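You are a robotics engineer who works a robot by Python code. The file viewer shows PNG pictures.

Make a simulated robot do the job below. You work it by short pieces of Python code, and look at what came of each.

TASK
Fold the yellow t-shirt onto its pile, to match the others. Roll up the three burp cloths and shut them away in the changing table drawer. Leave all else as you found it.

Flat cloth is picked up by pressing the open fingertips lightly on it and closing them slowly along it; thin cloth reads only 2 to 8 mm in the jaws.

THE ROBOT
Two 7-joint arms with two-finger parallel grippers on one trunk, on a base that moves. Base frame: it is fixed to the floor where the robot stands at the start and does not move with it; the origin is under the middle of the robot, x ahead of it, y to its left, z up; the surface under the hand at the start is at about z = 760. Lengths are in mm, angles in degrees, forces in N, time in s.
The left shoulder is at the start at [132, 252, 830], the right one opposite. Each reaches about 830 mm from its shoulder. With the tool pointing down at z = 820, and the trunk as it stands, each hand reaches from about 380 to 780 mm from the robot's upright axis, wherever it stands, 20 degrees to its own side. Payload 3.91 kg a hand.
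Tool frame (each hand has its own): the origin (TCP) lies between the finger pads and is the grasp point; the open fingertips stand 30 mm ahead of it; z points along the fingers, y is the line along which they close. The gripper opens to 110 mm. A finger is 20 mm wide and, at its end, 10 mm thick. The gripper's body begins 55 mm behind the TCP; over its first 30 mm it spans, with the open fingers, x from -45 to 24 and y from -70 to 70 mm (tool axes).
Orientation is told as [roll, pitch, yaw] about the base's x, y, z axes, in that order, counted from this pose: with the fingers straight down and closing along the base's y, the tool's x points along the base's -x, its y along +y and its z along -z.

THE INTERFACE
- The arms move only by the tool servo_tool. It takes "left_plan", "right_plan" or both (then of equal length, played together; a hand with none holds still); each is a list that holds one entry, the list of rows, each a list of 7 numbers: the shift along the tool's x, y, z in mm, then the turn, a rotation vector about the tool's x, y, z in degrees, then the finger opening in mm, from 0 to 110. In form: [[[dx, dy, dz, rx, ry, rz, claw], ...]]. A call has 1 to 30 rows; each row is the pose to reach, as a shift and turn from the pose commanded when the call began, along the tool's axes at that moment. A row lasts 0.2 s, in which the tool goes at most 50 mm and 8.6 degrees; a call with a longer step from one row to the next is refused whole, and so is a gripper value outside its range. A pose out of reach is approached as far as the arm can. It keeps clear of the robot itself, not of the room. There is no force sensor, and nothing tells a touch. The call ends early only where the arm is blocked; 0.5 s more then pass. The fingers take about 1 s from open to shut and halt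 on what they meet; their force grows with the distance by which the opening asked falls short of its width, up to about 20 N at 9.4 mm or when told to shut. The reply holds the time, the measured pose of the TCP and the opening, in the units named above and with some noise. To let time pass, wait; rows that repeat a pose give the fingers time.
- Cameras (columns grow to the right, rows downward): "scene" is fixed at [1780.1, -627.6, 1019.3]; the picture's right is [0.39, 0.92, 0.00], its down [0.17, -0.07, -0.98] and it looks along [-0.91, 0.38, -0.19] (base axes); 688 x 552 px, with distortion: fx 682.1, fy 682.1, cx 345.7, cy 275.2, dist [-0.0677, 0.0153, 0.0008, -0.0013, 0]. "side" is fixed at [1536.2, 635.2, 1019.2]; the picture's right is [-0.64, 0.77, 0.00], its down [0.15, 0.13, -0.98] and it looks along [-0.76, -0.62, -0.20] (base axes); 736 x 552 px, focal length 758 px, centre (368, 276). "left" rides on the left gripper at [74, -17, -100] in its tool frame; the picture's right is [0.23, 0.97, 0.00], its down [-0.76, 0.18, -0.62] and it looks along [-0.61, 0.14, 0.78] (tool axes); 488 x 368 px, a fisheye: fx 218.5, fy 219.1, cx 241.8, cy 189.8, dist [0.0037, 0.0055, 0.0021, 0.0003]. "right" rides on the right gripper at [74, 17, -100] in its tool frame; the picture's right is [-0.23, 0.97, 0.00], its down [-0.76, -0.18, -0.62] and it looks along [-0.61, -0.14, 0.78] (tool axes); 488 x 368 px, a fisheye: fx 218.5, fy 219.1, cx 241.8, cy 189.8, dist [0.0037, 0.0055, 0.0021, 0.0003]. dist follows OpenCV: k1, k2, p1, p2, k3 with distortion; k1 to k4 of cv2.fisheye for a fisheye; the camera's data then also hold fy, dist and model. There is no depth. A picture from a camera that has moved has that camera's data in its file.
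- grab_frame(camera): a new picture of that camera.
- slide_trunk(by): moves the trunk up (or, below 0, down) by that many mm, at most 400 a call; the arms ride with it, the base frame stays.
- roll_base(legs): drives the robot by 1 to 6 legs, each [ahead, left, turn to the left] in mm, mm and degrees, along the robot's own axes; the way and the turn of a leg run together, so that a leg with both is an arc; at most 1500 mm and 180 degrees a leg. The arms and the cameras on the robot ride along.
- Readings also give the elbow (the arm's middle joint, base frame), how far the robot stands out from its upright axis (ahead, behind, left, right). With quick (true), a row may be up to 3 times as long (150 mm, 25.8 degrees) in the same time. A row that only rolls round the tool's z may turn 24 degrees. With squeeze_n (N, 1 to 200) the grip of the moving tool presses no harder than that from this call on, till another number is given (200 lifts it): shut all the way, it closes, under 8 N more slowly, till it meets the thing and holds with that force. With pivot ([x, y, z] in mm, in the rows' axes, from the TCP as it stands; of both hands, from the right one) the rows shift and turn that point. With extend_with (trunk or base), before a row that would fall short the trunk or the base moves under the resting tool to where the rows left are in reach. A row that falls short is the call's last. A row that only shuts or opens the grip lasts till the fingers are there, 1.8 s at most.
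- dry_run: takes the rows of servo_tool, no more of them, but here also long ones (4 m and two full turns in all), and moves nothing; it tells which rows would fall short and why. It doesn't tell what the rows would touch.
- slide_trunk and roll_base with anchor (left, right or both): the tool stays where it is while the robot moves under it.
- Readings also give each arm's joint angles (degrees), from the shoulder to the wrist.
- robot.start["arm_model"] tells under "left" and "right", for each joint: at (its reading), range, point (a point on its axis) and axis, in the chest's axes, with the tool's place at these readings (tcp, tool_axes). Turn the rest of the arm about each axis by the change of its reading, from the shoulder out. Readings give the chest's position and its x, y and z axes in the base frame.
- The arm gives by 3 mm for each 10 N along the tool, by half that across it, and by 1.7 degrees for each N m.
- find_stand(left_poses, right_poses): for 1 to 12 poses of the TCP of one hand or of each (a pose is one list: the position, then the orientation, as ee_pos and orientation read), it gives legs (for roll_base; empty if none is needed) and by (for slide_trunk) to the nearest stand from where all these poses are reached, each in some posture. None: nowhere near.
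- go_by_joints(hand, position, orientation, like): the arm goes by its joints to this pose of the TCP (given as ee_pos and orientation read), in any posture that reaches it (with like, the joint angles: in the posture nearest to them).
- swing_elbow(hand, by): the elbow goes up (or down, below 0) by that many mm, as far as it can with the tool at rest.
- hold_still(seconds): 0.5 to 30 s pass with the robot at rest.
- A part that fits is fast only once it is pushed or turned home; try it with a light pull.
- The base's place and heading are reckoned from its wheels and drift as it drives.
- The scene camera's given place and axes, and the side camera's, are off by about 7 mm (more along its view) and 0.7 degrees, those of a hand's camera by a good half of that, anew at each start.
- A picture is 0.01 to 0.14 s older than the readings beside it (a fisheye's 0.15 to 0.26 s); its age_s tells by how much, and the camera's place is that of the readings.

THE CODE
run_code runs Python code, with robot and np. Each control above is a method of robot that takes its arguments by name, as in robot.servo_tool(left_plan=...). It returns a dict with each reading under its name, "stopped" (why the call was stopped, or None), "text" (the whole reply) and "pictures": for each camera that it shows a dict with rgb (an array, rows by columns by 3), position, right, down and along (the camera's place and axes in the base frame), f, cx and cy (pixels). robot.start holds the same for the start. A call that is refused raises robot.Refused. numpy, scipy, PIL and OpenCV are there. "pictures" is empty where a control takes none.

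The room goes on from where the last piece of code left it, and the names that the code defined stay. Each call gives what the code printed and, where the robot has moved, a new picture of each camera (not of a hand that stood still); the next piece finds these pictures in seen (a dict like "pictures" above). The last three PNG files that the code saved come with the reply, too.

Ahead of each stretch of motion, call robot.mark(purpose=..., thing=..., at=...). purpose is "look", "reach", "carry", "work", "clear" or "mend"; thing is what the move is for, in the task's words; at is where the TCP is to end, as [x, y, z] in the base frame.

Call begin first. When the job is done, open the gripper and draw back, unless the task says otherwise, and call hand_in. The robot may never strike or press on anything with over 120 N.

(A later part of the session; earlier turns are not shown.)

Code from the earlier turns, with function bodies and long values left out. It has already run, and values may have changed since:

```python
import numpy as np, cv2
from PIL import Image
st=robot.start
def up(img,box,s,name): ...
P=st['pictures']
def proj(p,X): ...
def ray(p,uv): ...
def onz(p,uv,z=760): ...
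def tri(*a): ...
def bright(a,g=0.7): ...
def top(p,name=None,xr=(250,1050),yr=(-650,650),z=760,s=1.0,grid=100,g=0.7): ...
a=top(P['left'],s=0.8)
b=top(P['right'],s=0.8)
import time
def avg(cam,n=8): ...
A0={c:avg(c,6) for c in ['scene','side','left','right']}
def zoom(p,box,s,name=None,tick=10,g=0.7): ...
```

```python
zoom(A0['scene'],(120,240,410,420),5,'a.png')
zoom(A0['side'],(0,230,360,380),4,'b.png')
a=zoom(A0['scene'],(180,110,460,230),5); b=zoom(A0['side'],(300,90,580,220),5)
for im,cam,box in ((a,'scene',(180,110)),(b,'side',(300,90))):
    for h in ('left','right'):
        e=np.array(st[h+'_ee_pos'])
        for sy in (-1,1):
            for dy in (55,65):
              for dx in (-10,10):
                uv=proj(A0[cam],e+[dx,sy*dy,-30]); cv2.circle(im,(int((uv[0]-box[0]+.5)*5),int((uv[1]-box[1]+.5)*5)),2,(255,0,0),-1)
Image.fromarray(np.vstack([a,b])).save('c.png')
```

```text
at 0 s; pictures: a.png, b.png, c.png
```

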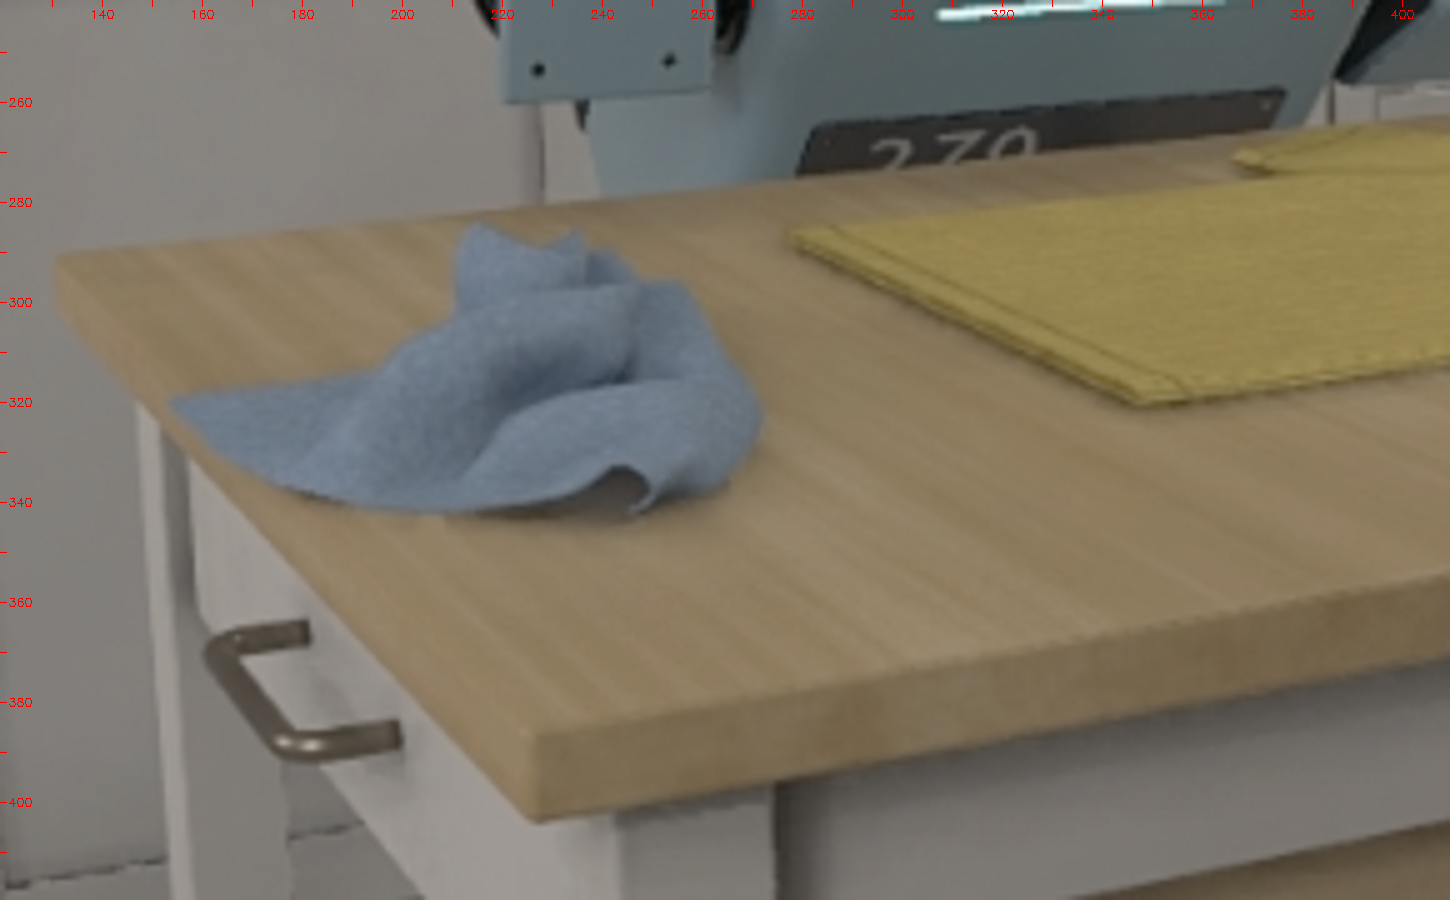

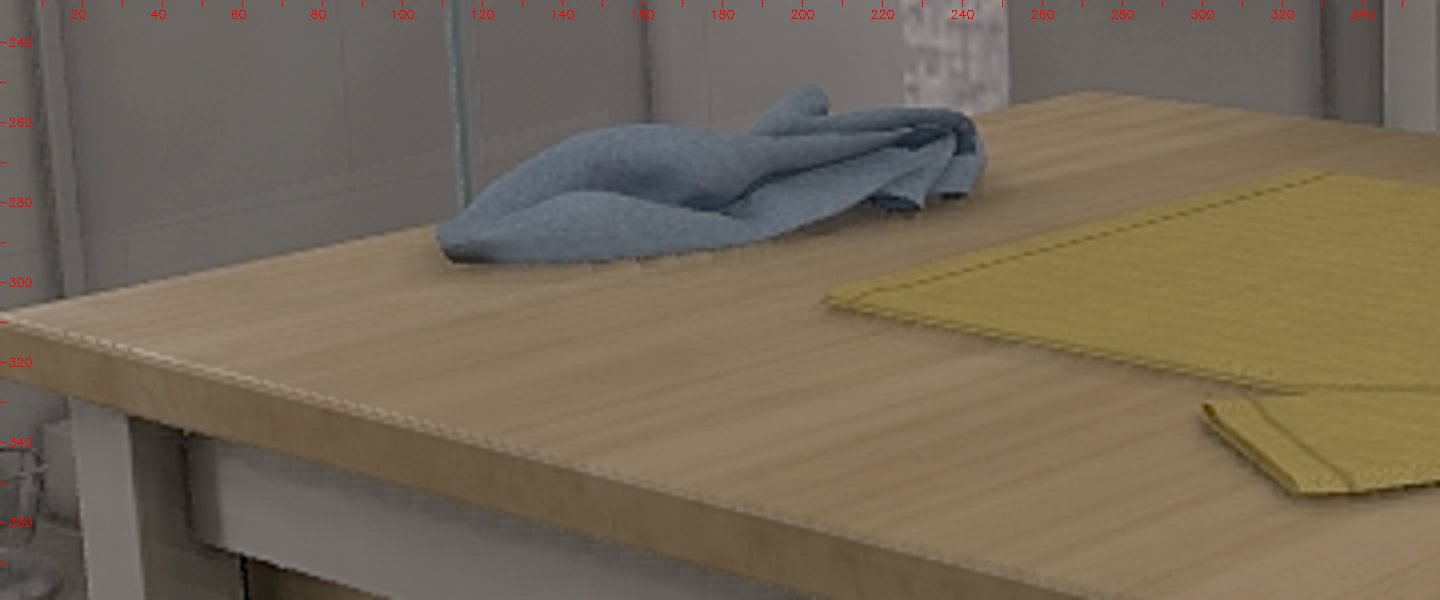

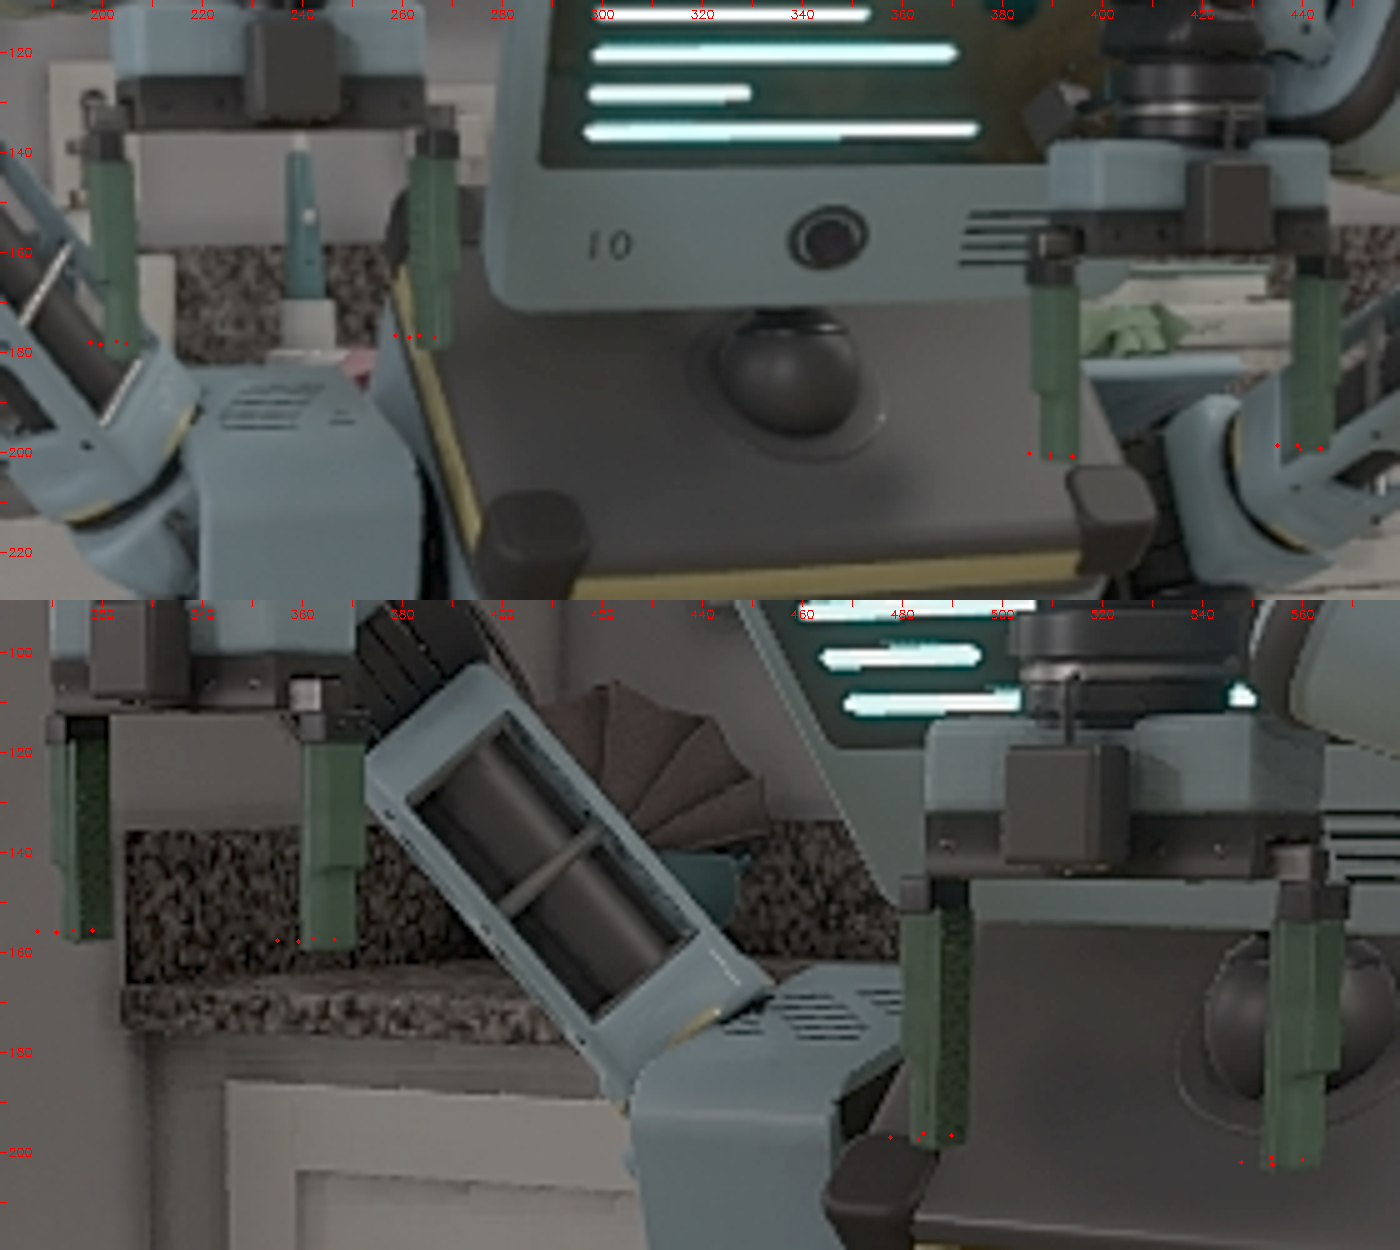

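```python
a=zoom(A0['scene'],(370,140,470,200),12); b=zoom(A0['scene'],(200,150,300,200),12)
Image.fromarray(np.vstack([a,b])).save('a.png')
zoom(A0['scene'],(0,0,344,260),4,'b.png',tick=20)
zoom(A0['scene'],(344,0,688,260),4,'c.png',tick=20)
```

```text
at 0 s; pictures: a.png, b.png, c.png
```

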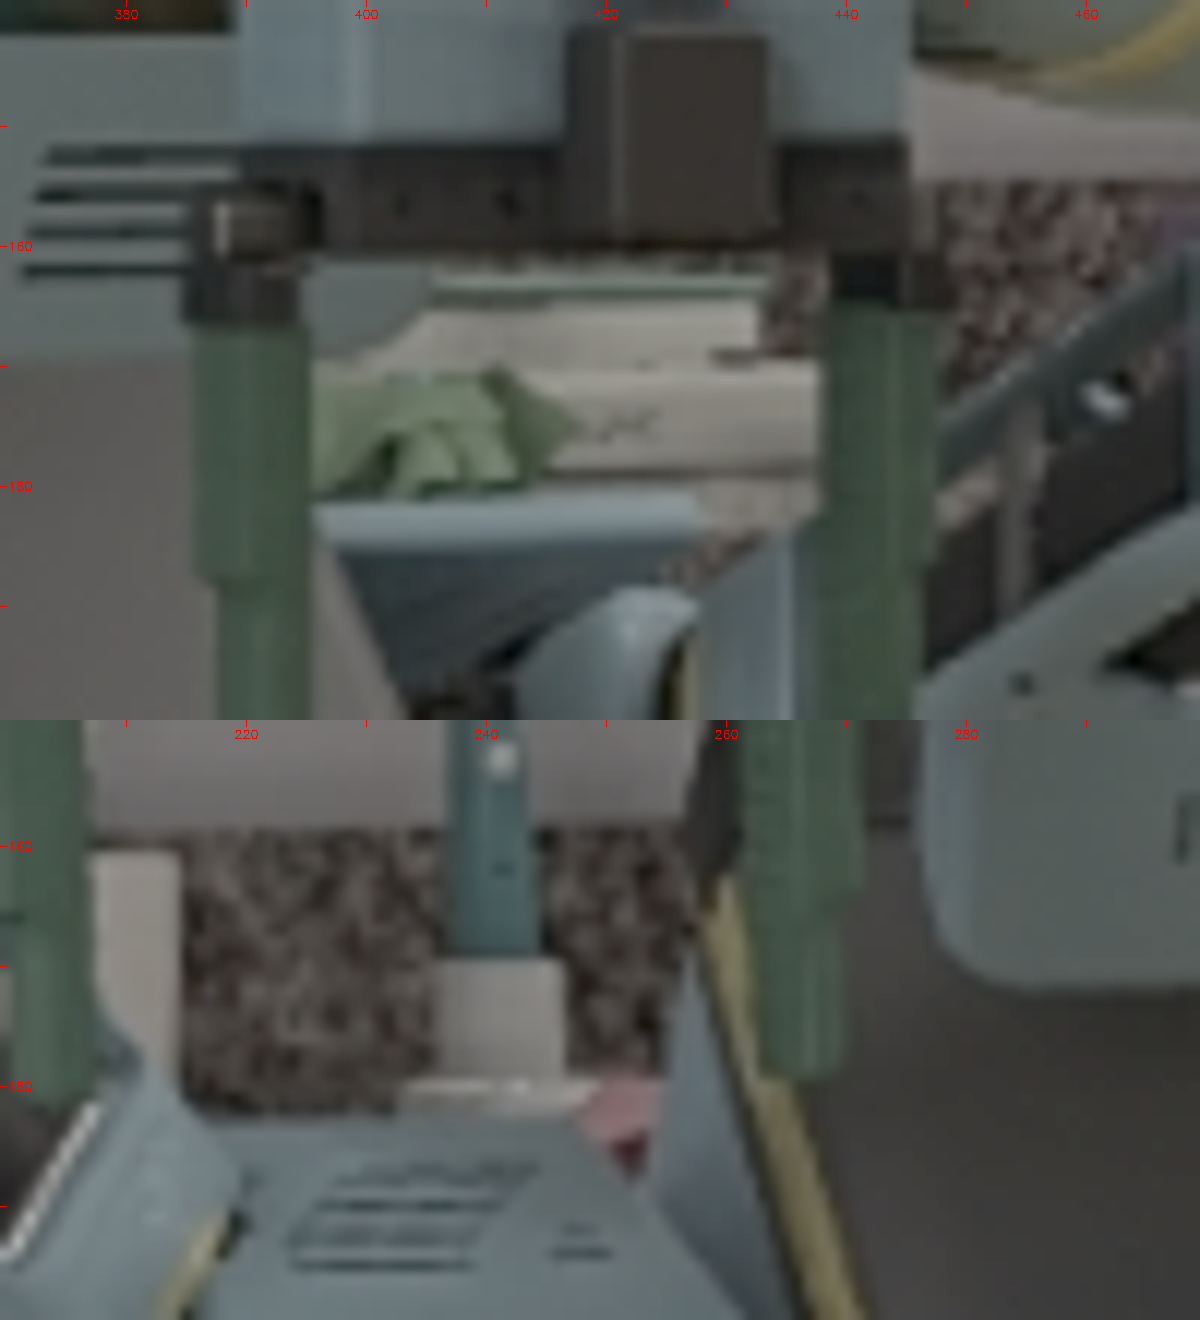

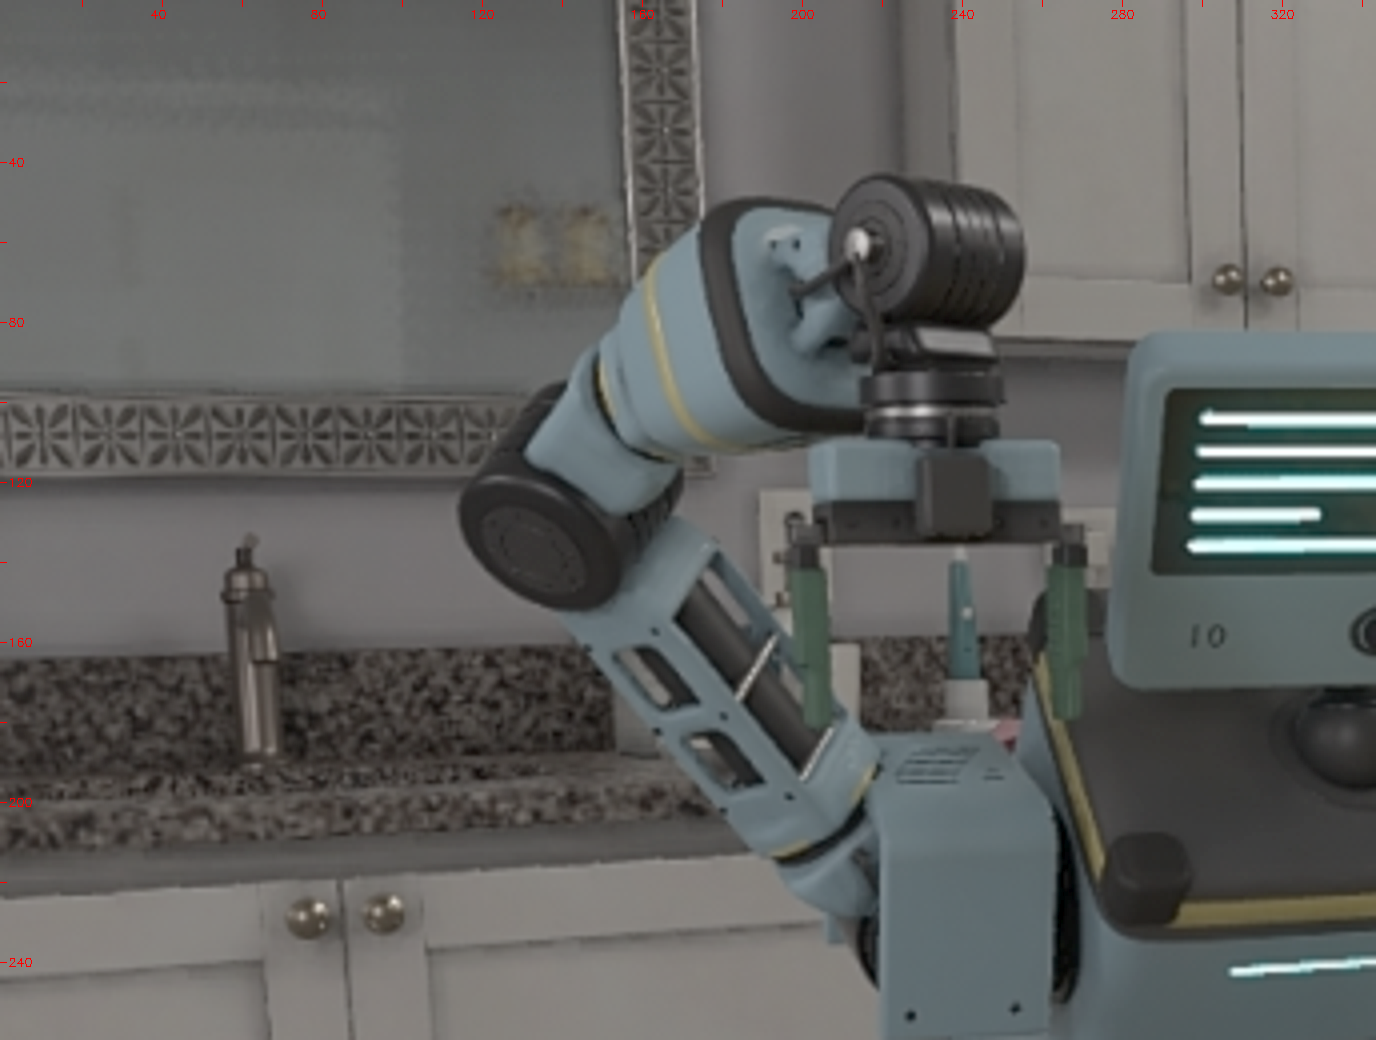

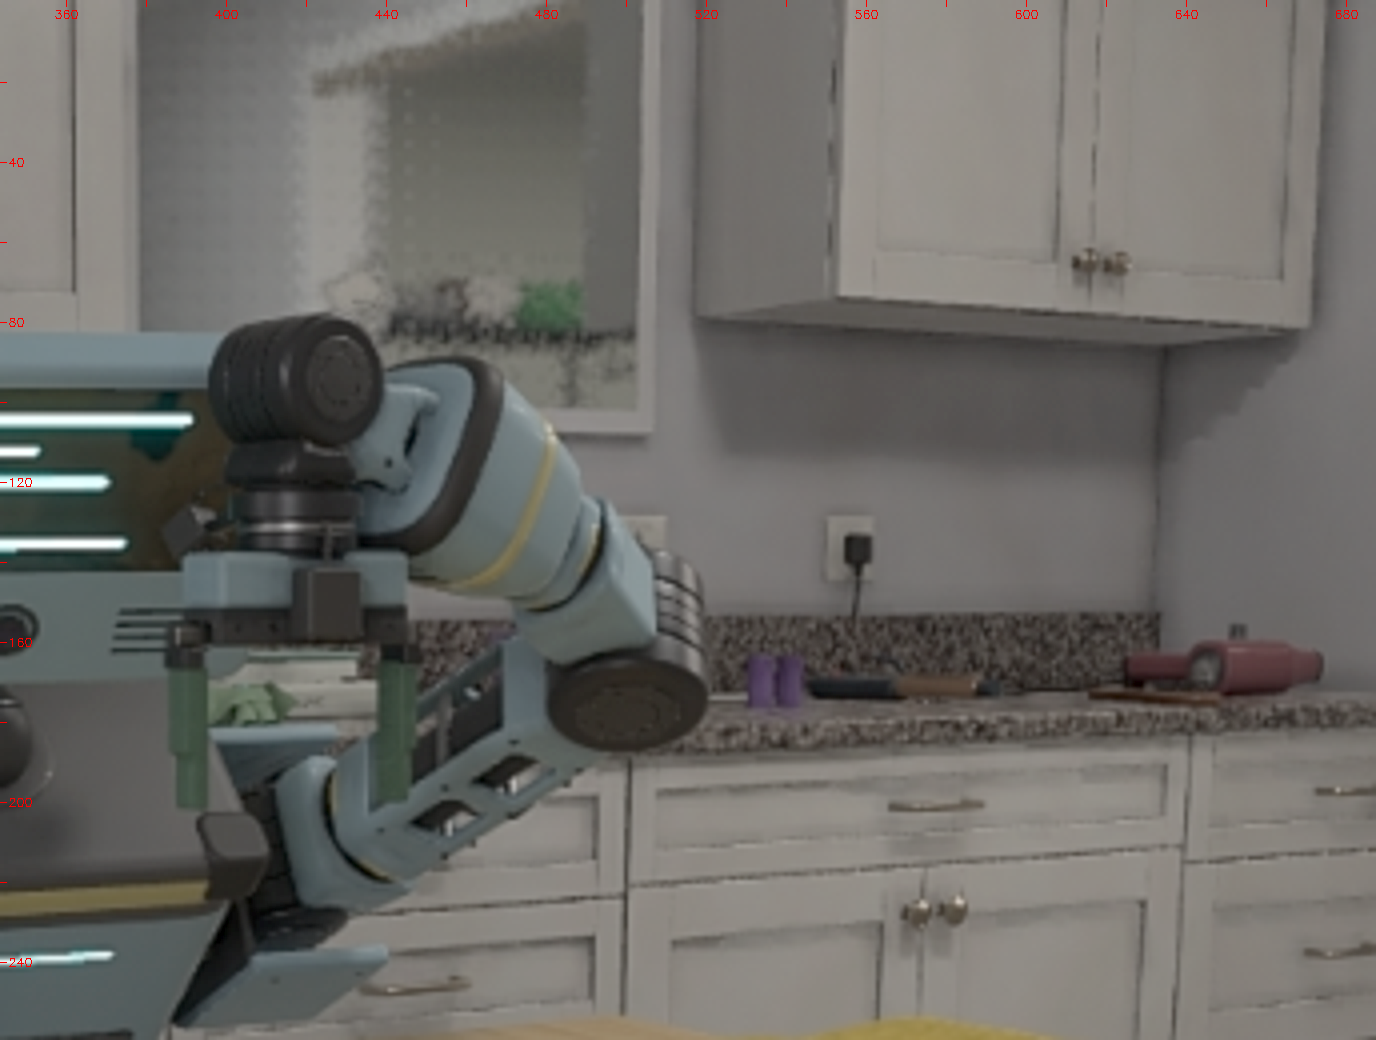

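```python
from scipy.spatial.transform import Rotation as Rot
from scipy.optimize import least_squares
def adj(p,c):
    # correction in the camera's own axes: c[:3] mm, c[3:] deg
    q=dict(p); M=np.stack([p['right'],p['down'],p['along']],1).astype(float)
    q['position']=np.asarray(p['position'])+M@c[:3]; M2=M@Rot.from_rotvec(np.radians(c[3:])).as_matrix()
    q['right'],q['down'],q['along']=M2.T; return q
eL=np.array(st['left_ee_pos']); eR=np.array(st['right_ee_pos'])
known=[('scene',eR+[0,-60,-30],(203.5,181.5)),('scene',eR+[0,60,-30],(266.7,179.3)),('scene',eL+[0,-60,-30],(391.5,201.3)),('scene',eL+[0,60,-30],(442.1,199.6)),
('side',eR+[0,-60,-30],(316.7,157.5)),('side',eR+[0,60,-30],(365.3,159)),('side',eL+[0,-60,-30],(487.3,198.6)),('side',eL+[0,60,-30],(557.9,202.6))]
pts={'NR':(0,{'scene':(130.5,290.7),'side':(272,252.5),'right':(120.5,120.2)}),
'FR':(0,{'scene':(226.5,386.1)}),'NL':(0,{'side':(724,309),'scene':(497,253.7),'left':(423.2,98.8)}),'FL':(0,{'side':(575,456)}),
'hemN':(4,{'scene':(277.5,286.3),'side':(329.5,272),'right':(279.8,136.8),'left':(41.5,122.8)}),
'hemF':(4,{'scene':(347.5,320),'side':(205,304.5)}),
'slNlo':(4,{'scene':(365.9,270.9),'right':(393.8,90.7),'left':(144.5,98.5),'side':(445.5,281.1)}),
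'slNtip':(4,{'right':(426.7,58.5),'left':(208.5,61.8),'side':(505.9,282.5)}),
'slFtip':(4,{'scene':(539.8,307.3),'side':(323.3,352.5)}),'slFlo':(4,{'scene':(477,306.5),'side':(300.3,330.8)}),
'neckN':(4,{'right':(450.3,139.5),'left':(261,190.5)}),'pitN':(4,{'right':(400,108),'scene':(374,274.3)})}
cams=['scene','side','left','right']; names=list(pts)
def res(v):
    C={c:adj(A0[c],v[6*i:6*i+6]) for i,c in enumerate(cams)}; z=v[24]; r=[]
    for c,X,uv in known: r+=list((proj(C[c],X)-uv)/0.6)
    for j,n in enumerate(names):
        X=np.r_[v[25+2*j:27+2*j],z+pts[n][0]]
        for c,uv in pts[n][1].items(): r+=list((proj(C[c],X)-uv)/0.8)
    for i,c in enumerate(cams):
        k=1 if i<2 else 0.55
        r+=list(v[6*i:6*i+6]/(np.array([4,4,8,.4,.4,.4])*k))
    r.append((z-760)/5)
    g=lambda n:v[25+2*names.index(n):27+2*names.index(n)]
    r+=list((g('NR')+g('FL')-g('NL')-g('FR'))/2); a=g('NL')-g('NR'); b=g('FR')-g('NR'); r.append(a@b/np.linalg.norm(a)/2)
    return np.array(r)
v0=np.r_[np.zeros(24),760,np.concatenate([onz(A0[list(pts[n][1])[0]],list(pts[n][1].values())[0])[:2] for n in names])]
s=least_squares(res,v0,loss='soft_l1'); v=s.x
CC={c:v[6*i:6*i+6] for i,c in enumerate(cams)}
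np.set_printoptions(precision=1,suppress=True,linewidth=160)
print({c:CC[c].round(2).tolist() for c in cams},v[24]); PT={n:v[25+2*j:27+2*j] for j,n in enumerate(names)}; print(PT); print(res(v))
def cal(p,c): return adj(p,CC[c])
B0={c:cal(A0[c],c) for c in cams}
kw=dict(xr=(380,1000),yr=(-330,430),z=v[24]+5,s=1.5,grid=50)
top(B0['side'],'a.png',**kw); top(B0['right'],'b.png',**kw); top(B0['scene'],'c.png',**kw)
```

```text
{'scene': [0.94, 3.09, -0.94, 0.25, -0.36, 0.77], 'side': [0.12, -0.86, -2.65, 0.07, -0.33, 0.08], 'left': [1.03, 0.82, -3.84, 0.01, 0.0, 0.37], 'right': [1.16, 0.08, 0.07, -0.0, 0.11, 0.08]} 758.9634437005082
{'NR': array([ 463.2, -524.8]), 'FR': array([1064.5, -476.2]), 'NL': array([392.8, 348.7]), 'FL': array([994.5, 398.7]), 'hemN': array([ 564.1, -267.2]), 'hemF': array([ 859. , -244.3]), 'slNlo': array([508.3, -55.9]), 'slNtip': array([449.1,  22.8]), 'slFtip': array([927.4,  58.9]), 'slFlo': array([878.2, -27.3]), 'neckN': array([625.8, 136.3]), 'pitN': array([539.6, -48.5])}
[ 0.8  0.  -2.8  0.2  1.5  0.2 -0.1 -0.7  0.1 -0.1 -0.8  0.2  0.7 -0.7 -0.   0.6 -0.4 -0.1 -0.1 -0.6  0.  -0.1  0.3  0.1  0.2 -0.5 -0.8 -1.1  0.4  1.6 -0.1
 -0.3 -1.7 -0.5 -0.   0.   1.1 -0.  -0.1  0.2  0.2 -0.9 -0.3 -1.2  0.2  1.4 -0.6  0.4 -0.  -0.4  0.3  1.6  0.6 -0.1  0.1 -0.1 -0.6  0.4 -0.2  1.   0.1  0.3
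 -0.2  1.   0.2  0.6  0.9  0.5 -0.2 -0.3 -5.5 -0.5  2.1 -0.1  0.2  0.8 -0.1  0.6 -0.9  1.9  0.  -0.2 -0.3  0.2 -0.8  0.2  0.5  0.4 -0.9  0.   0.   1.7  0.5
  0.   0.  -0.   0.5  0.4 -0.2  0.2  0.7  0. ]
at 0 s; pictures: a.png, b.png, c.png
```

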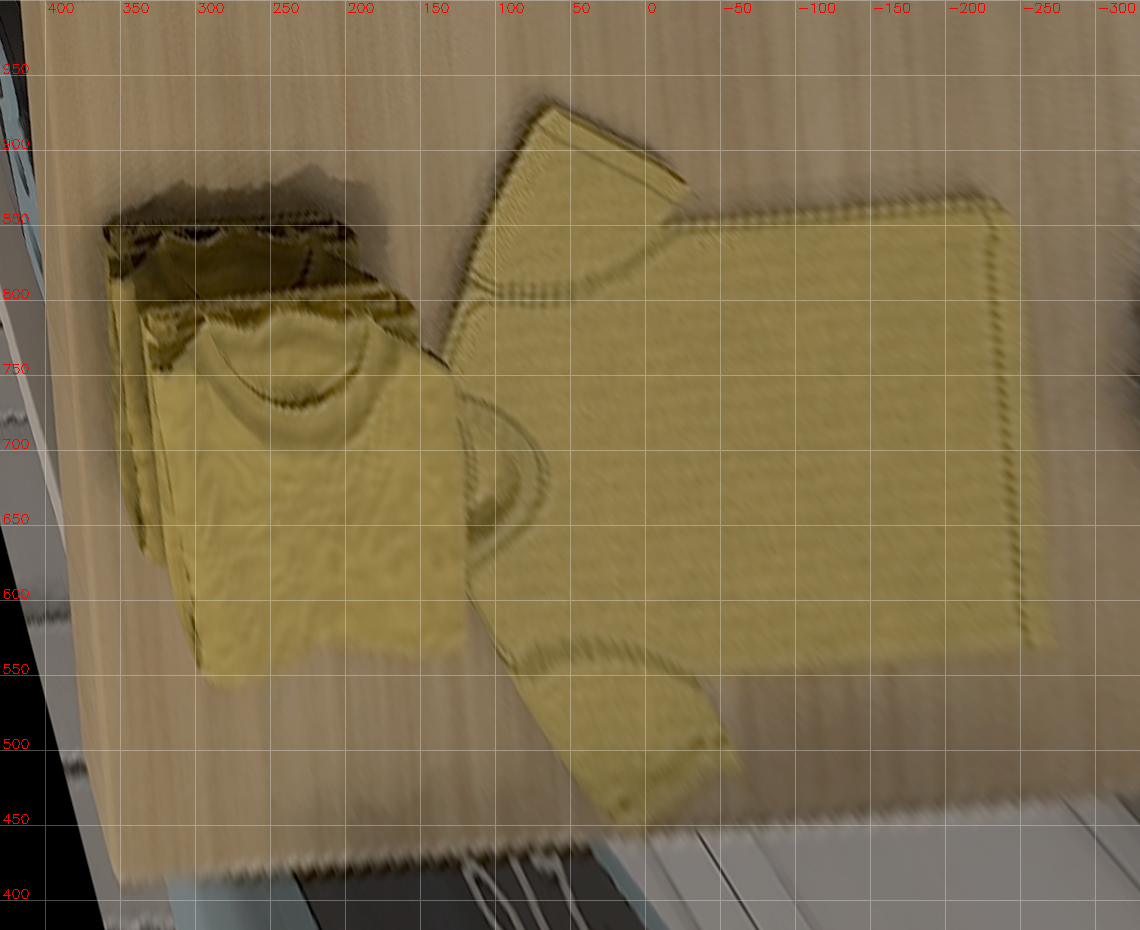

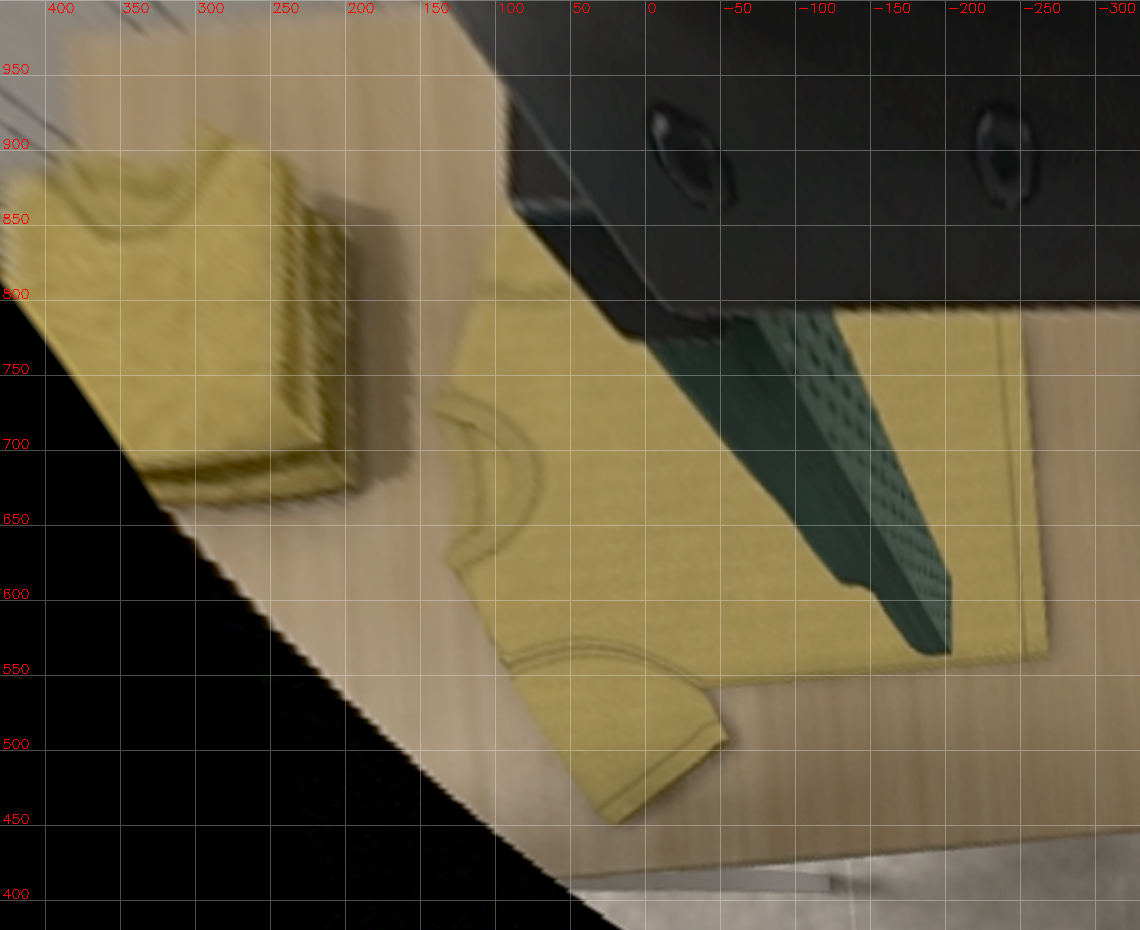

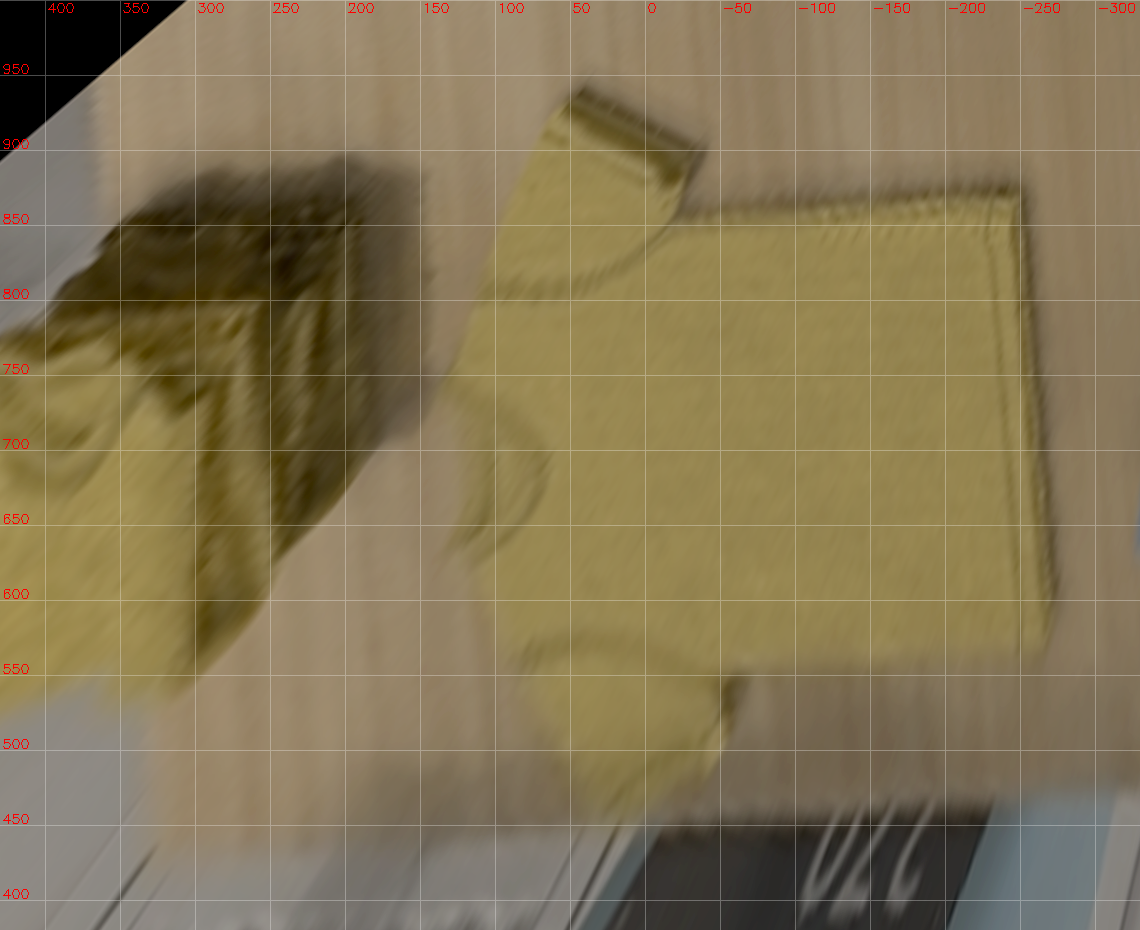

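```python
TH=np.radians(4.65); TA=np.array([np.cos(TH),np.sin(TH),0]); TB=np.array([-np.sin(TH),np.cos(TH),0]); TO=np.array([463.2,-524.8,0]); ZT=759.5
def toT(X):
    X=np.asarray(X,float); 
    if len(X)==2: X=np.r_[X,ZT]
    d=X-TO; return np.array([d@TA,d@TB,X[2]-ZT])
def frT(a,b,h=0): return TO+a*TA+b*TB+[0,0,ZT+h]
for n in PT: print(n,toT(PT[n]))
for n,a,b in [('top far-left',(610.5,362.5),(638.2,267)),('top far-right',(459,332),(574.5,274.2)),('near-left',(648.5,321.5),(572.8,254)),('near-right',(520.5,305),(519.5,260.8)),
  ('bottom far-left',(605,390.5),(639,283)),('bottom far-right',(462,358),(577,291)),('neck low',(533,341),(594,269.5)),('top shirt hem FR',(456.5,341.5),(579,281)),('top shirt hem FL',(605,370.5),(640,272))]:
    X,e=tri((B0['side'],a),(B0['scene'],b)); print(n,X,toT(X),e)
# arm model
AM=st['arm_model']
def fk(h,q,full=False):
    m=AM[h]; R=np.eye(3); t=np.zeros(3); pts=[]; axs=[]
    for i in range(7):
        p=R@np.array(m['point'][i])+t; a=R@np.array(m['axis'][i]); a=a/np.linalg.norm(a); pts.append(p); axs.append(a)
        Ri=Rot.from_rotvec(a*np.radians(q[i]-m['at'][i])).as_matrix(); R=Ri@R; t=Ri@(t-p)+p
    P_=R@np.array(m['tcp'])+t; M=R@np.array(m['tool_axes']).T
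    return (P_,M,np.array(pts),np.array(axs)) if full else (P_,M)
R0=np.diag([-1.,1,-1])
def ori2R(o): return Rot.from_euler('xyz',o,degrees=True).as_matrix()@R0
def R2ori(R): return Rot.from_matrix(R@R0.T).as_euler('xyz',degrees=True)
Cp=np.array(st['chest position']); Cx=np.array(st['chest axes']).T
for h in ('left','right'):
    p,M,pp,aa=fk(h,st[h+'_joint angles'],True); print(Cp+Cx@p, R2ori(Cx@M)); print((Cp+pp@Cx.T))
print(robot.find_stand(left_poses=[[620,100,790,0,0,90],[850,100,800,0,0,90],[600,100,1150,0,0,90]],right_poses=[[640,-240,790,0,0,-90],[870,-240,800,0,0,-90],[620,-240,1150,0,0,-90]]))
```

```text
NR [-0.  0.  0.]
FR [603.3  -0.3   0. ]
NL [  0.6 876.3   0. ]
FL [604.4 877.4   0. ]
hemN [121.5 248.5   0. ]
hemF [417.2 247.5   0. ]
slNlo [ 83.  463.7   0. ]
slNtip [ 30.3 546.9   0. ]
slFtip [510.  544.1   0. ]
slFlo [454.  462.2   0. ]
neckN [215.6 645.7   0. ]
pitN [114.8 468.6   0. ]
top far-left [836.5 361.  791. ] [443.9 852.6  31.5] [0.6, 0.6]
top far-right [851.4 193.6 794.6] [445.2 684.6  35.1] [0.5, 0.5]
near-left [677.4 340.2 796. ] [283.6 844.8  36.5] [0.1, 0.1]
near-right [700.8 187.2 796.7] [294.5 690.4  37.2] [0.2, 0.2]
bottom far-left [842.2 359.4 762.2] [449.4 850.6   2.7] [0.3, 0.3]
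bottom far-right [853.1 199.3 765.1] [447.3 690.1   5.6] [1.5, 1.5]
neck low [819.7 267.7 791.4] [419.6 761.   31.9] [0.2, 0.2]
top shirt hem FR [860.3 196.2 784.9] [454.2 686.4  25.4] [1.7, 1.7]
top shirt hem FL [843.6 358.8 783.4] [450.8 849.9  23.9] [0.1, 0.1]
[493.8  70.8 936. ] [-0.  -0.   0.1]
[[ 132.5  181.1  830.6]
 [ 132.5  251.1  830.6]
 [ 216.9  284.   872.5]
 [ 418.3  333.6  982.8]
 [ 459.6  256.6 1037. ]
 [ 493.7   70.8 1126. ]
 [ 493.8   70.8 1071. ]]
[ 477.9 -317.3  990.2] [-0.1 -0.  -0. ]
[[ 132.5 -182.9  830.6]
 [ 132.5 -252.9  830.6]
 [ 152.2 -319.   902.7]
 [ 222.6 -457.7 1078.8]
 [ 308.3 -426.2 1125.9]
 [ 477.9 -317.  1180.2]
 [ 477.9 -317.1 1125.3]]
{'stopped': None, 'text': 'legs: [[300.0, -75.0, 0.0]]\nby: 300.0', 'legs': [[300.0, -75.0, 0.0]], 'by': 300.0, 'pictures': {}}
at 0 s; pictures: scene, side
```

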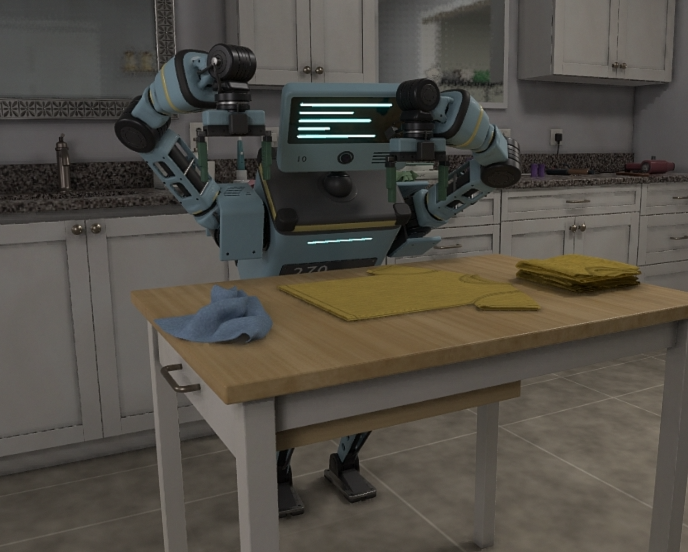

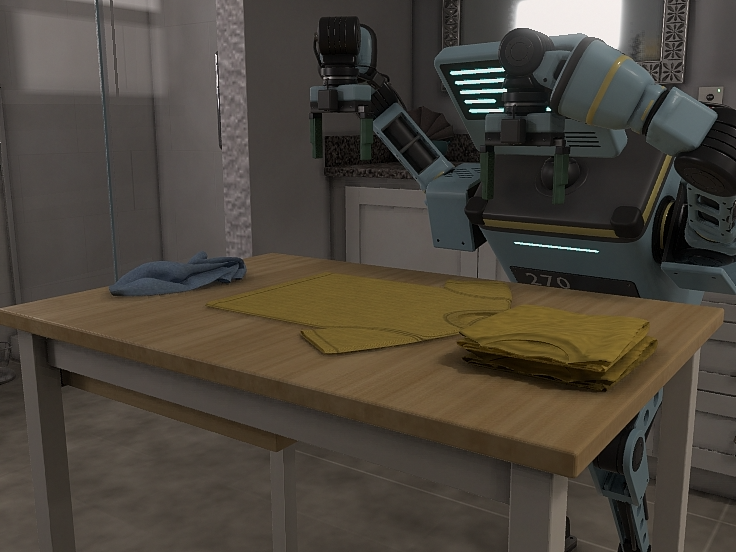

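```python
S={}; CMD={}
def upd(r,sync=()):
    for k,v_ in r.items():
        if k not in('text','pictures'): S[k]=v_
    for h in sync: CMD[h]=[np.array(S[h+'_ee_pos'],float),ori2R(S[h+'_orientation']),CMD[h][2] if h in CMD else 110.]
    return r
upd(st,('left','right'))
def rep():
    for h in('left','right'):
        print(h,'T',toT(S[h+'_ee_pos']),'cmd',toT(CMD[h][0]),'ori',S[h+'_orientation'],'open',S[h+'_opening'],'q',np.round(S[h+'_joint angles']).astype(int).tolist(),'elb',toT(S[h+'_elbow']).round())
    print('t',S['time'],'stopped',S['stopped'],'base',S['robot x, y, heading'],'chest',S['chest position'],'trunk',S['trunk travel left (down, up)'],'out',S['stands out'])
robot.mark(purpose='reach',thing='yellow t-shirt',at=frT(186,620,30).tolist())
r=upd(robot.slide_trunk(by=300,anchor='both'),('left','right')); print(r['text']); rep()
```

```text
time: 5.0
left_ee_pos: [493.9, 72.6, 933.9]
left_orientation: [-0.1, 0.0, 0.1]
left_opening: 109.8
left_joint angles: [119.1, 23.5, -94.9, 97.7, -88.5, 85.8, -105.9]
left_elbow: [380.3, 356.1, 1146.1]
right_ee_pos: [477.4, -317.1, 988.8]
right_orientation: [0.0, 0.0, 0.0]
right_opening: 109.9
right_joint angles: [-13.6, 136.1, 29.5, 108.9, 118.4, -62.2, 39.3]
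right_elbow: [247.4, -470.5, 1308.9]
trunk travel left (down, up): [-400.0, 114.0]
robot x, y, heading: [0.2, -0.6, 0.2]
stands out: [540.0, 291.0, 420.0, 553.0]
chest position: [45.8, -1.2, 1145.6]
chest axes: [[0.8924, 0.0, -0.4513], [0.0, 1.0, 0.0], [0.4513, 0.0, 0.8924]]
left T [ 79.  592.9 174.4] cmd [ 79.  592.9 174.4] ori [-0.1, 0.0, 0.1] open 109.8 q [119, 24, -95, 98, -88, 86, -106] elb [-11. 885. 387.]
right T [ 31.  205.9 229.3] cmd [ 31.  205.9 229.3] ori [0.0, 0.0, 0.0] open 109.9 q [-14, 136, 30, 109, 118, -62, 39] elb [-211.   72.  549.]
t 5.0 stopped None base [0.2, -0.6, 0.2] chest [45.8, -1.2, 1145.6] trunk [-400.0, 114.0] out [540.0, 291.0, 420.0, 553.0]
at 5 s; pictures: scene, side
```

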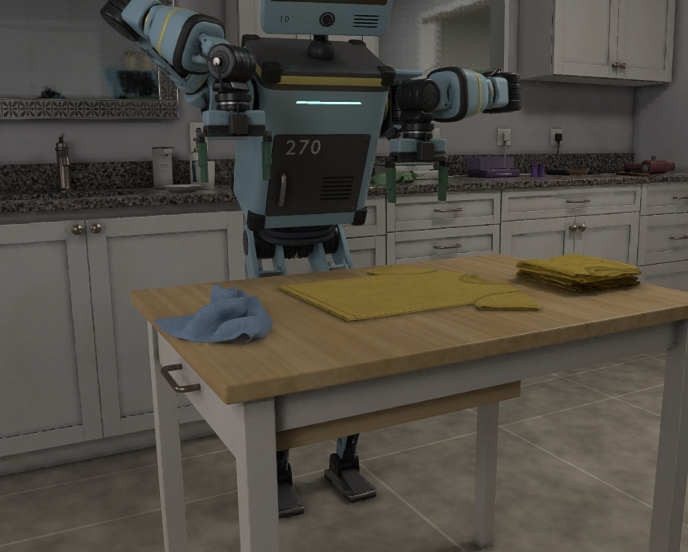

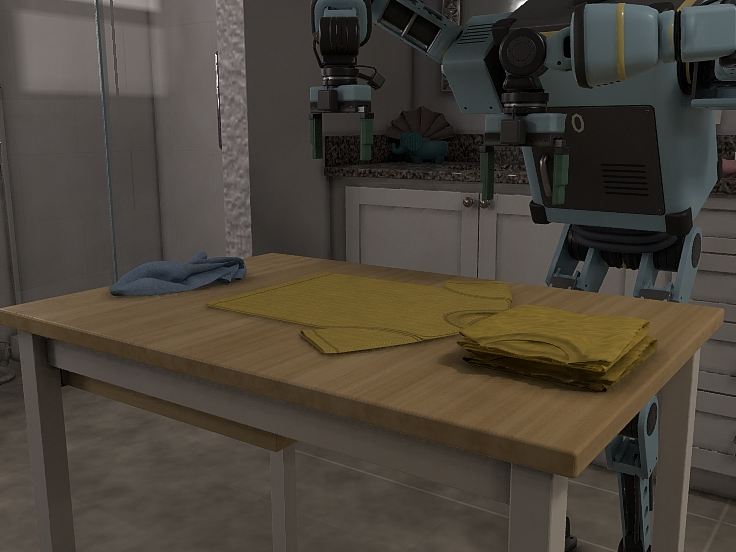

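```python
for n,a,b in [('chest pad R',(287,215),(478,208)),('chest pad L',(402,210),(630,220)),('head low R',(279,170),(478,148))]:
    X,e=tri((B0['scene'],a),(B0['side'],b)); print(n,X,e,Cx.T@(X-Cp))
CH_P=np.array(S['chest position'])-[0.2,-0.6,0]; CH_R=np.array(S['chest axes']).T
def Rz(d): return Rot.from_euler('z',d,degrees=True).as_matrix()
def chest_at(a,b,hd=0):
    o=frT(a,b); o[2]=0; R=Rz(4.65+hd); return o+R@CH_P, R@CH_R
def chest_now(): return np.array(S['chest position']),np.array(S['chest axes']).T
def oriT(yaw=0,tilt=0,tdir=0):
    # yaw in table frame; fingers tilted by 'tilt' toward table direction tdir (deg, 0=+a, 90=+b)
    d=np.radians(tdir+4.65); ax=np.cross([0,0,-1],[np.cos(d),np.sin(d),0])
    return Rot.from_rotvec(ax*np.radians(tilt)).as_matrix()@Rz(yaw+4.65)@R0
def fkf(h,q):
    m=AMn[h]; R=np.eye(3); t=np.zeros(3); pts=np.zeros((7,3)); axs=np.zeros((7,3))
    for i in range(7):
        p=R@m['p'][i]+t; a=R@m['a'][i]; pts[i]=p; axs[i]=a
        Ri=cv2.Rodrigues(a*np.radians(q[i]-m['at'][i]))[0]; R=Ri@R; t=Ri@(t-p)+p
    return R@m['tcp']+t,R@m['M'],pts,axs
AMn={h:dict(p=np.array(AM[h]['point']),a=np.array(AM[h]['axis'])/np.linalg.norm(AM[h]['axis'],axis=1)[:,None],at=np.array(AM[h]['at']),tcp=np.array(AM[h]['tcp']),M=Rot.from_matrix(np.array(AM[h]['tool_axes']).T).as_matrix(),rg=np.array(AM[h]['range'])) for h in AM}
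def ik(h,Pw,Rw,q0,ch,n=40,center=0.15):
    p=ch[1].T@(Pw-ch[0]); R=ch[1].T@Rw; q=np.array(q0,float); rg=AMn[h]['rg']; mid=rg.mean(1); hw=(rg[:,1]-rg[:,0])/2
    for it in range(n):
        P_,M,pts,axs=fkf(h,q); e=np.r_[(p-P_)/300,cv2.Rodrigues(R@M.T)[0].ravel()]
        J=np.vstack([np.cross(axs,P_-pts).T/300,axs.T])
        u=(q-mid)/hw; Ji=J.T@np.linalg.inv(J@J.T+1e-4*np.eye(6))
        dq=Ji@e+(np.eye(7)-Ji@J)@(-center*u**5*(it<n-4))
        dq*=min(1,0.3/np.abs(dq).max()); q=np.clip(q+np.degrees(dq),rg[:,0],rg[:,1])
    P_,M,pts,axs=fkf(h,q); err=np.linalg.norm(p-P_)+np.degrees(np.linalg.norm(cv2.Rodrigues(R@M.T)[0]))*3
    return q,err,ch[0]+ch[1]@pts[3]
def chain(h,poses,q0,ch):
    q=q0
    for (a,b,z),o in poses:
        q,e,el=ik(h,frT(a,b,z),oriT(*o),q,ch); rg=AMn[h]['rg']
        print(h[0],(a,b,z),o,'err %.1f'%e,q.round().astype(int).tolist(),'margin %.0f'%min((q-rg[:,0]).min(),(rg[:,1]-q).min()),'elb',toT(el).round())
    return q
ch=chest_at(-220,460)
L=[((186,620,30),(-90,)),((90,620,370),(-90,)),((360,620,35),(-90,)),((50,540,30),(-90,)),((200,540,170),(-90,)),((340,260,30),(0,)),((340,260,30),(180,)),((340,640,40),(180,))]
Rr=[((186,262,30),(90,)),((90,262,370),(90,)),((360,262,35),(90,)),((140,262,30),(90,)),((210,260,30),(0,)),((210,640,40),(0,))]
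chain('left',L,S['left_joint angles'],ch); chain('right',Rr,S['right_joint angles'],ch); chain('right',Rr,[60,40,60,90,60,60,0],ch);chain('right',Rr,[60,40,60,90,-120,-60,0],ch)
print(AM['left']['axis'],AM['right']['axis'])
```

```text
chest pad R [ 265.2 -146.9  863.1] [3.0, 3.0] [  91.1 -146.   116.7]
chest pad L [263.4 154.  861.6] [1.9, 1.9] [ 90.9 154.9 114.4]
head low R [ 251.5 -159.   972.6] [2.6, 2.6] [   4.1 -158.1  184.6]
l (186, 620, 30) (-90,) err 35.6 [126, 31, -131, 117, -100, 54, -172] margin 0 elb [140. 863. 405.]
l (90, 620, 370) (-90,) err 0.0 [128, 40, -62, 131, -59, 109, -171] margin 1 elb [107. 906. 445.]
l (360, 620, 35) (-90,) err 141.7 [109, 25, -105, 74, -92, 71, -172] margin 0 elb [154. 825. 328.]
l (50, 540, 30) (-90,) err 0.0 [113, 20, -121, 133, -116, 70, -151] margin 11 elb [163. 802. 338.]
l (200, 540, 170) (-90,) err 35.1 [120, 28, -97, 115, -89, 84, -172] margin 0 elb [150. 843. 392.]
l (340, 260, 30) (0,) err 153.2 [100, -23, -97, 19, -97, 78, -126] margin 0 elb [125. 554. 289.]
l (340, 260, 30) (180,) err 245.3 [99, -23, -94, 6, -98, 77, 46] margin 0 elb [123. 554. 285.]
l (340, 640, 40) (180,) err 1078.3 [161, -23, -83, 2, -88, 115, -172] margin 0 elb [ 54. 554. 584.]
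r (186, 262, 30) (90,) err 0.0 [-53, 143, 47, 118, 79, -54, -8] margin 4 elb [121.  24. 406.]
r (90, 262, 370) (90,) err 0.0 [-7, 130, 69, 133, 131, -85, -16] margin 11 elb [-14. -28. 566.]
r (360, 262, 35) (90,) err 65.7 [-64, 147, 63, 77, 96, -63, -42] margin 0 elb [137.  49. 360.]
r (140, 262, 30) (90,) err 0.0 [-53, 142, 45, 127, 72, -54, 1] margin 5 elb [117.  17. 406.]
r (210, 260, 30) (0,) err 0.0 [-54, 144, 48, 113, 82, -54, 77] margin 3 elb [124.  28. 404.]
r (210, 640, 40) (0,) err 487.6 [-66, 147, 76, 97, 80, -76, 109] margin 0 elb [138.  50. 355.]
r (186, 262, 30) (90,) err 61.2 [37, -23, 8, 118, 147, 115, 67] margin 0 elb [-75. 333.  79.]
r (90, 262, 370) (90,) err 293.6 [99, -23, 9, 127, 32, 115, -22] margin 0 elb [146. 333. 310.]
r (360, 262, 35) (90,) err 23.6 [68, -23, 26, 76, 143, 106, 73] margin 0 elb [ 69. 325. 160.]
r (140, 262, 30) (90,) err 71.1 [29, -23, 5, 127, 147, 115, 66] margin 0 elb [-117.  335.   71.]
r (210, 260, 30) (0,) err 59.5 [41, -23, 11, 114, 146, 115, 157] margin 0 elb [-53. 332.  85.]
r (210, 640, 40) (0,) err 392.6 [47, -23, -12, 76, 138, 115, 172] margin 0 elb [-24. 343. 102.]
r (186, 262, 30) (90,) err 343.0 [54, -23, 32, 123, -69, -115, 172] margin 0 elb [  9. 323. 111.]
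r (90, 262, 370) (90,) err 295.1 [99, -23, 9, 126, -149, -115, 156] margin 0 elb [146. 333. 311.]
r (360, 262, 35) (90,) err 350.4 [100, -23, 88, 89, -80, -82, 172] margin 0 elb [148. 310. 284.]
r (140, 262, 30) (90,) err 275.4 [151, -23, 147, 137, -64, -28, 172] margin 0 elb [116. 322. 533.]
r (210, 260, 30) (0,) err 449.4 [165, -14, 147, 135, 59, 2, 139] margin 0 elb [ 80. 272. 604.]
r (210, 640, 40) (0,) err 912.1 [170, -23, 147, 144, 149, 32, 121] margin 0 elb [ 51. 322. 612.]
[[0.0, -1.0, 0.0], [-0.9473, 0.0, 0.3204], [-0.3027, -0.3281, -0.8948], [0.9336, -0.2911, -0.209], [0.1843, 0.8902, -0.4167], [0.6964, 0.1809, 0.6945], [-0.7061, 0.0001, 0.7081]] [[0.0, -1.0, 0.0], [-0.8695, 0.0, -0.4939], [-0.3697, -0.6632, 0.6508], [-0.8425, 0.5346, 0.0661], [0.3911, 0.5228, 0.7574], [0.3833, -0.8407, 0.3824], [0.7063, 0.0, -0.7079]]
at 5 s; pictures: none, as the robot has not moved
```

```python
for h in ('left','right'):
    P_,M,pts,axs=fkf(h,np.zeros(7)); print(h,P_,'\n',M.round(2).tolist()); print(pts.round(1).tolist()); print(axs.round(3).tolist())
```

```text
left [  20.1  252.1 -829.9] 
 [[-1.0, -0.0, 0.0], [-0.0, 1.0, 0.0], [-0.0, 0.0, -1.0]]
[[20.0, 182.0, 0.0], [20.0, 252.0, 0.0], [20.0, 252.1, -99.8], [50.1, 252.0, -332.8], [20.1, 252.0, -431.1], [20.1, 252.0, -640.0], [20.1, 252.0, -694.9]]
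[[0.0, -1.0, 0.0], [1.0, 0.0, 0.0], [-0.0, -0.0, 1.0], [-0.0, -1.0, -0.0], [-0.0, -0.0, 1.0], [0.0, -1.0, -0.0], [-0.0, -0.0, 1.0]]
right [  20. -252. -830.] 
 [[-1.0, 0.0, -0.0], [0.0, 1.0, -0.0], [0.0, -0.0, -1.0]]
[[20.0, -182.0, 0.0], [20.0, -252.0, 0.0], [20.0, -252.0, -99.8], [50.0, -252.0, -332.8], [20.0, -252.0, -431.1], [20.0, -252.0, -640.0], [20.0, -252.0, -695.0]]
[[0.0, -1.0, 0.0], [-1.0, 0.0, 0.0], [-0.0, 0.0, -1.0], [-0.0, -1.0, 0.0], [-0.0, -0.0, -1.0], [-0.0, -1.0, 0.0], [-0.0, -0.0, -1.0]]
at 5 s; pictures: none, as the robot has not moved
```

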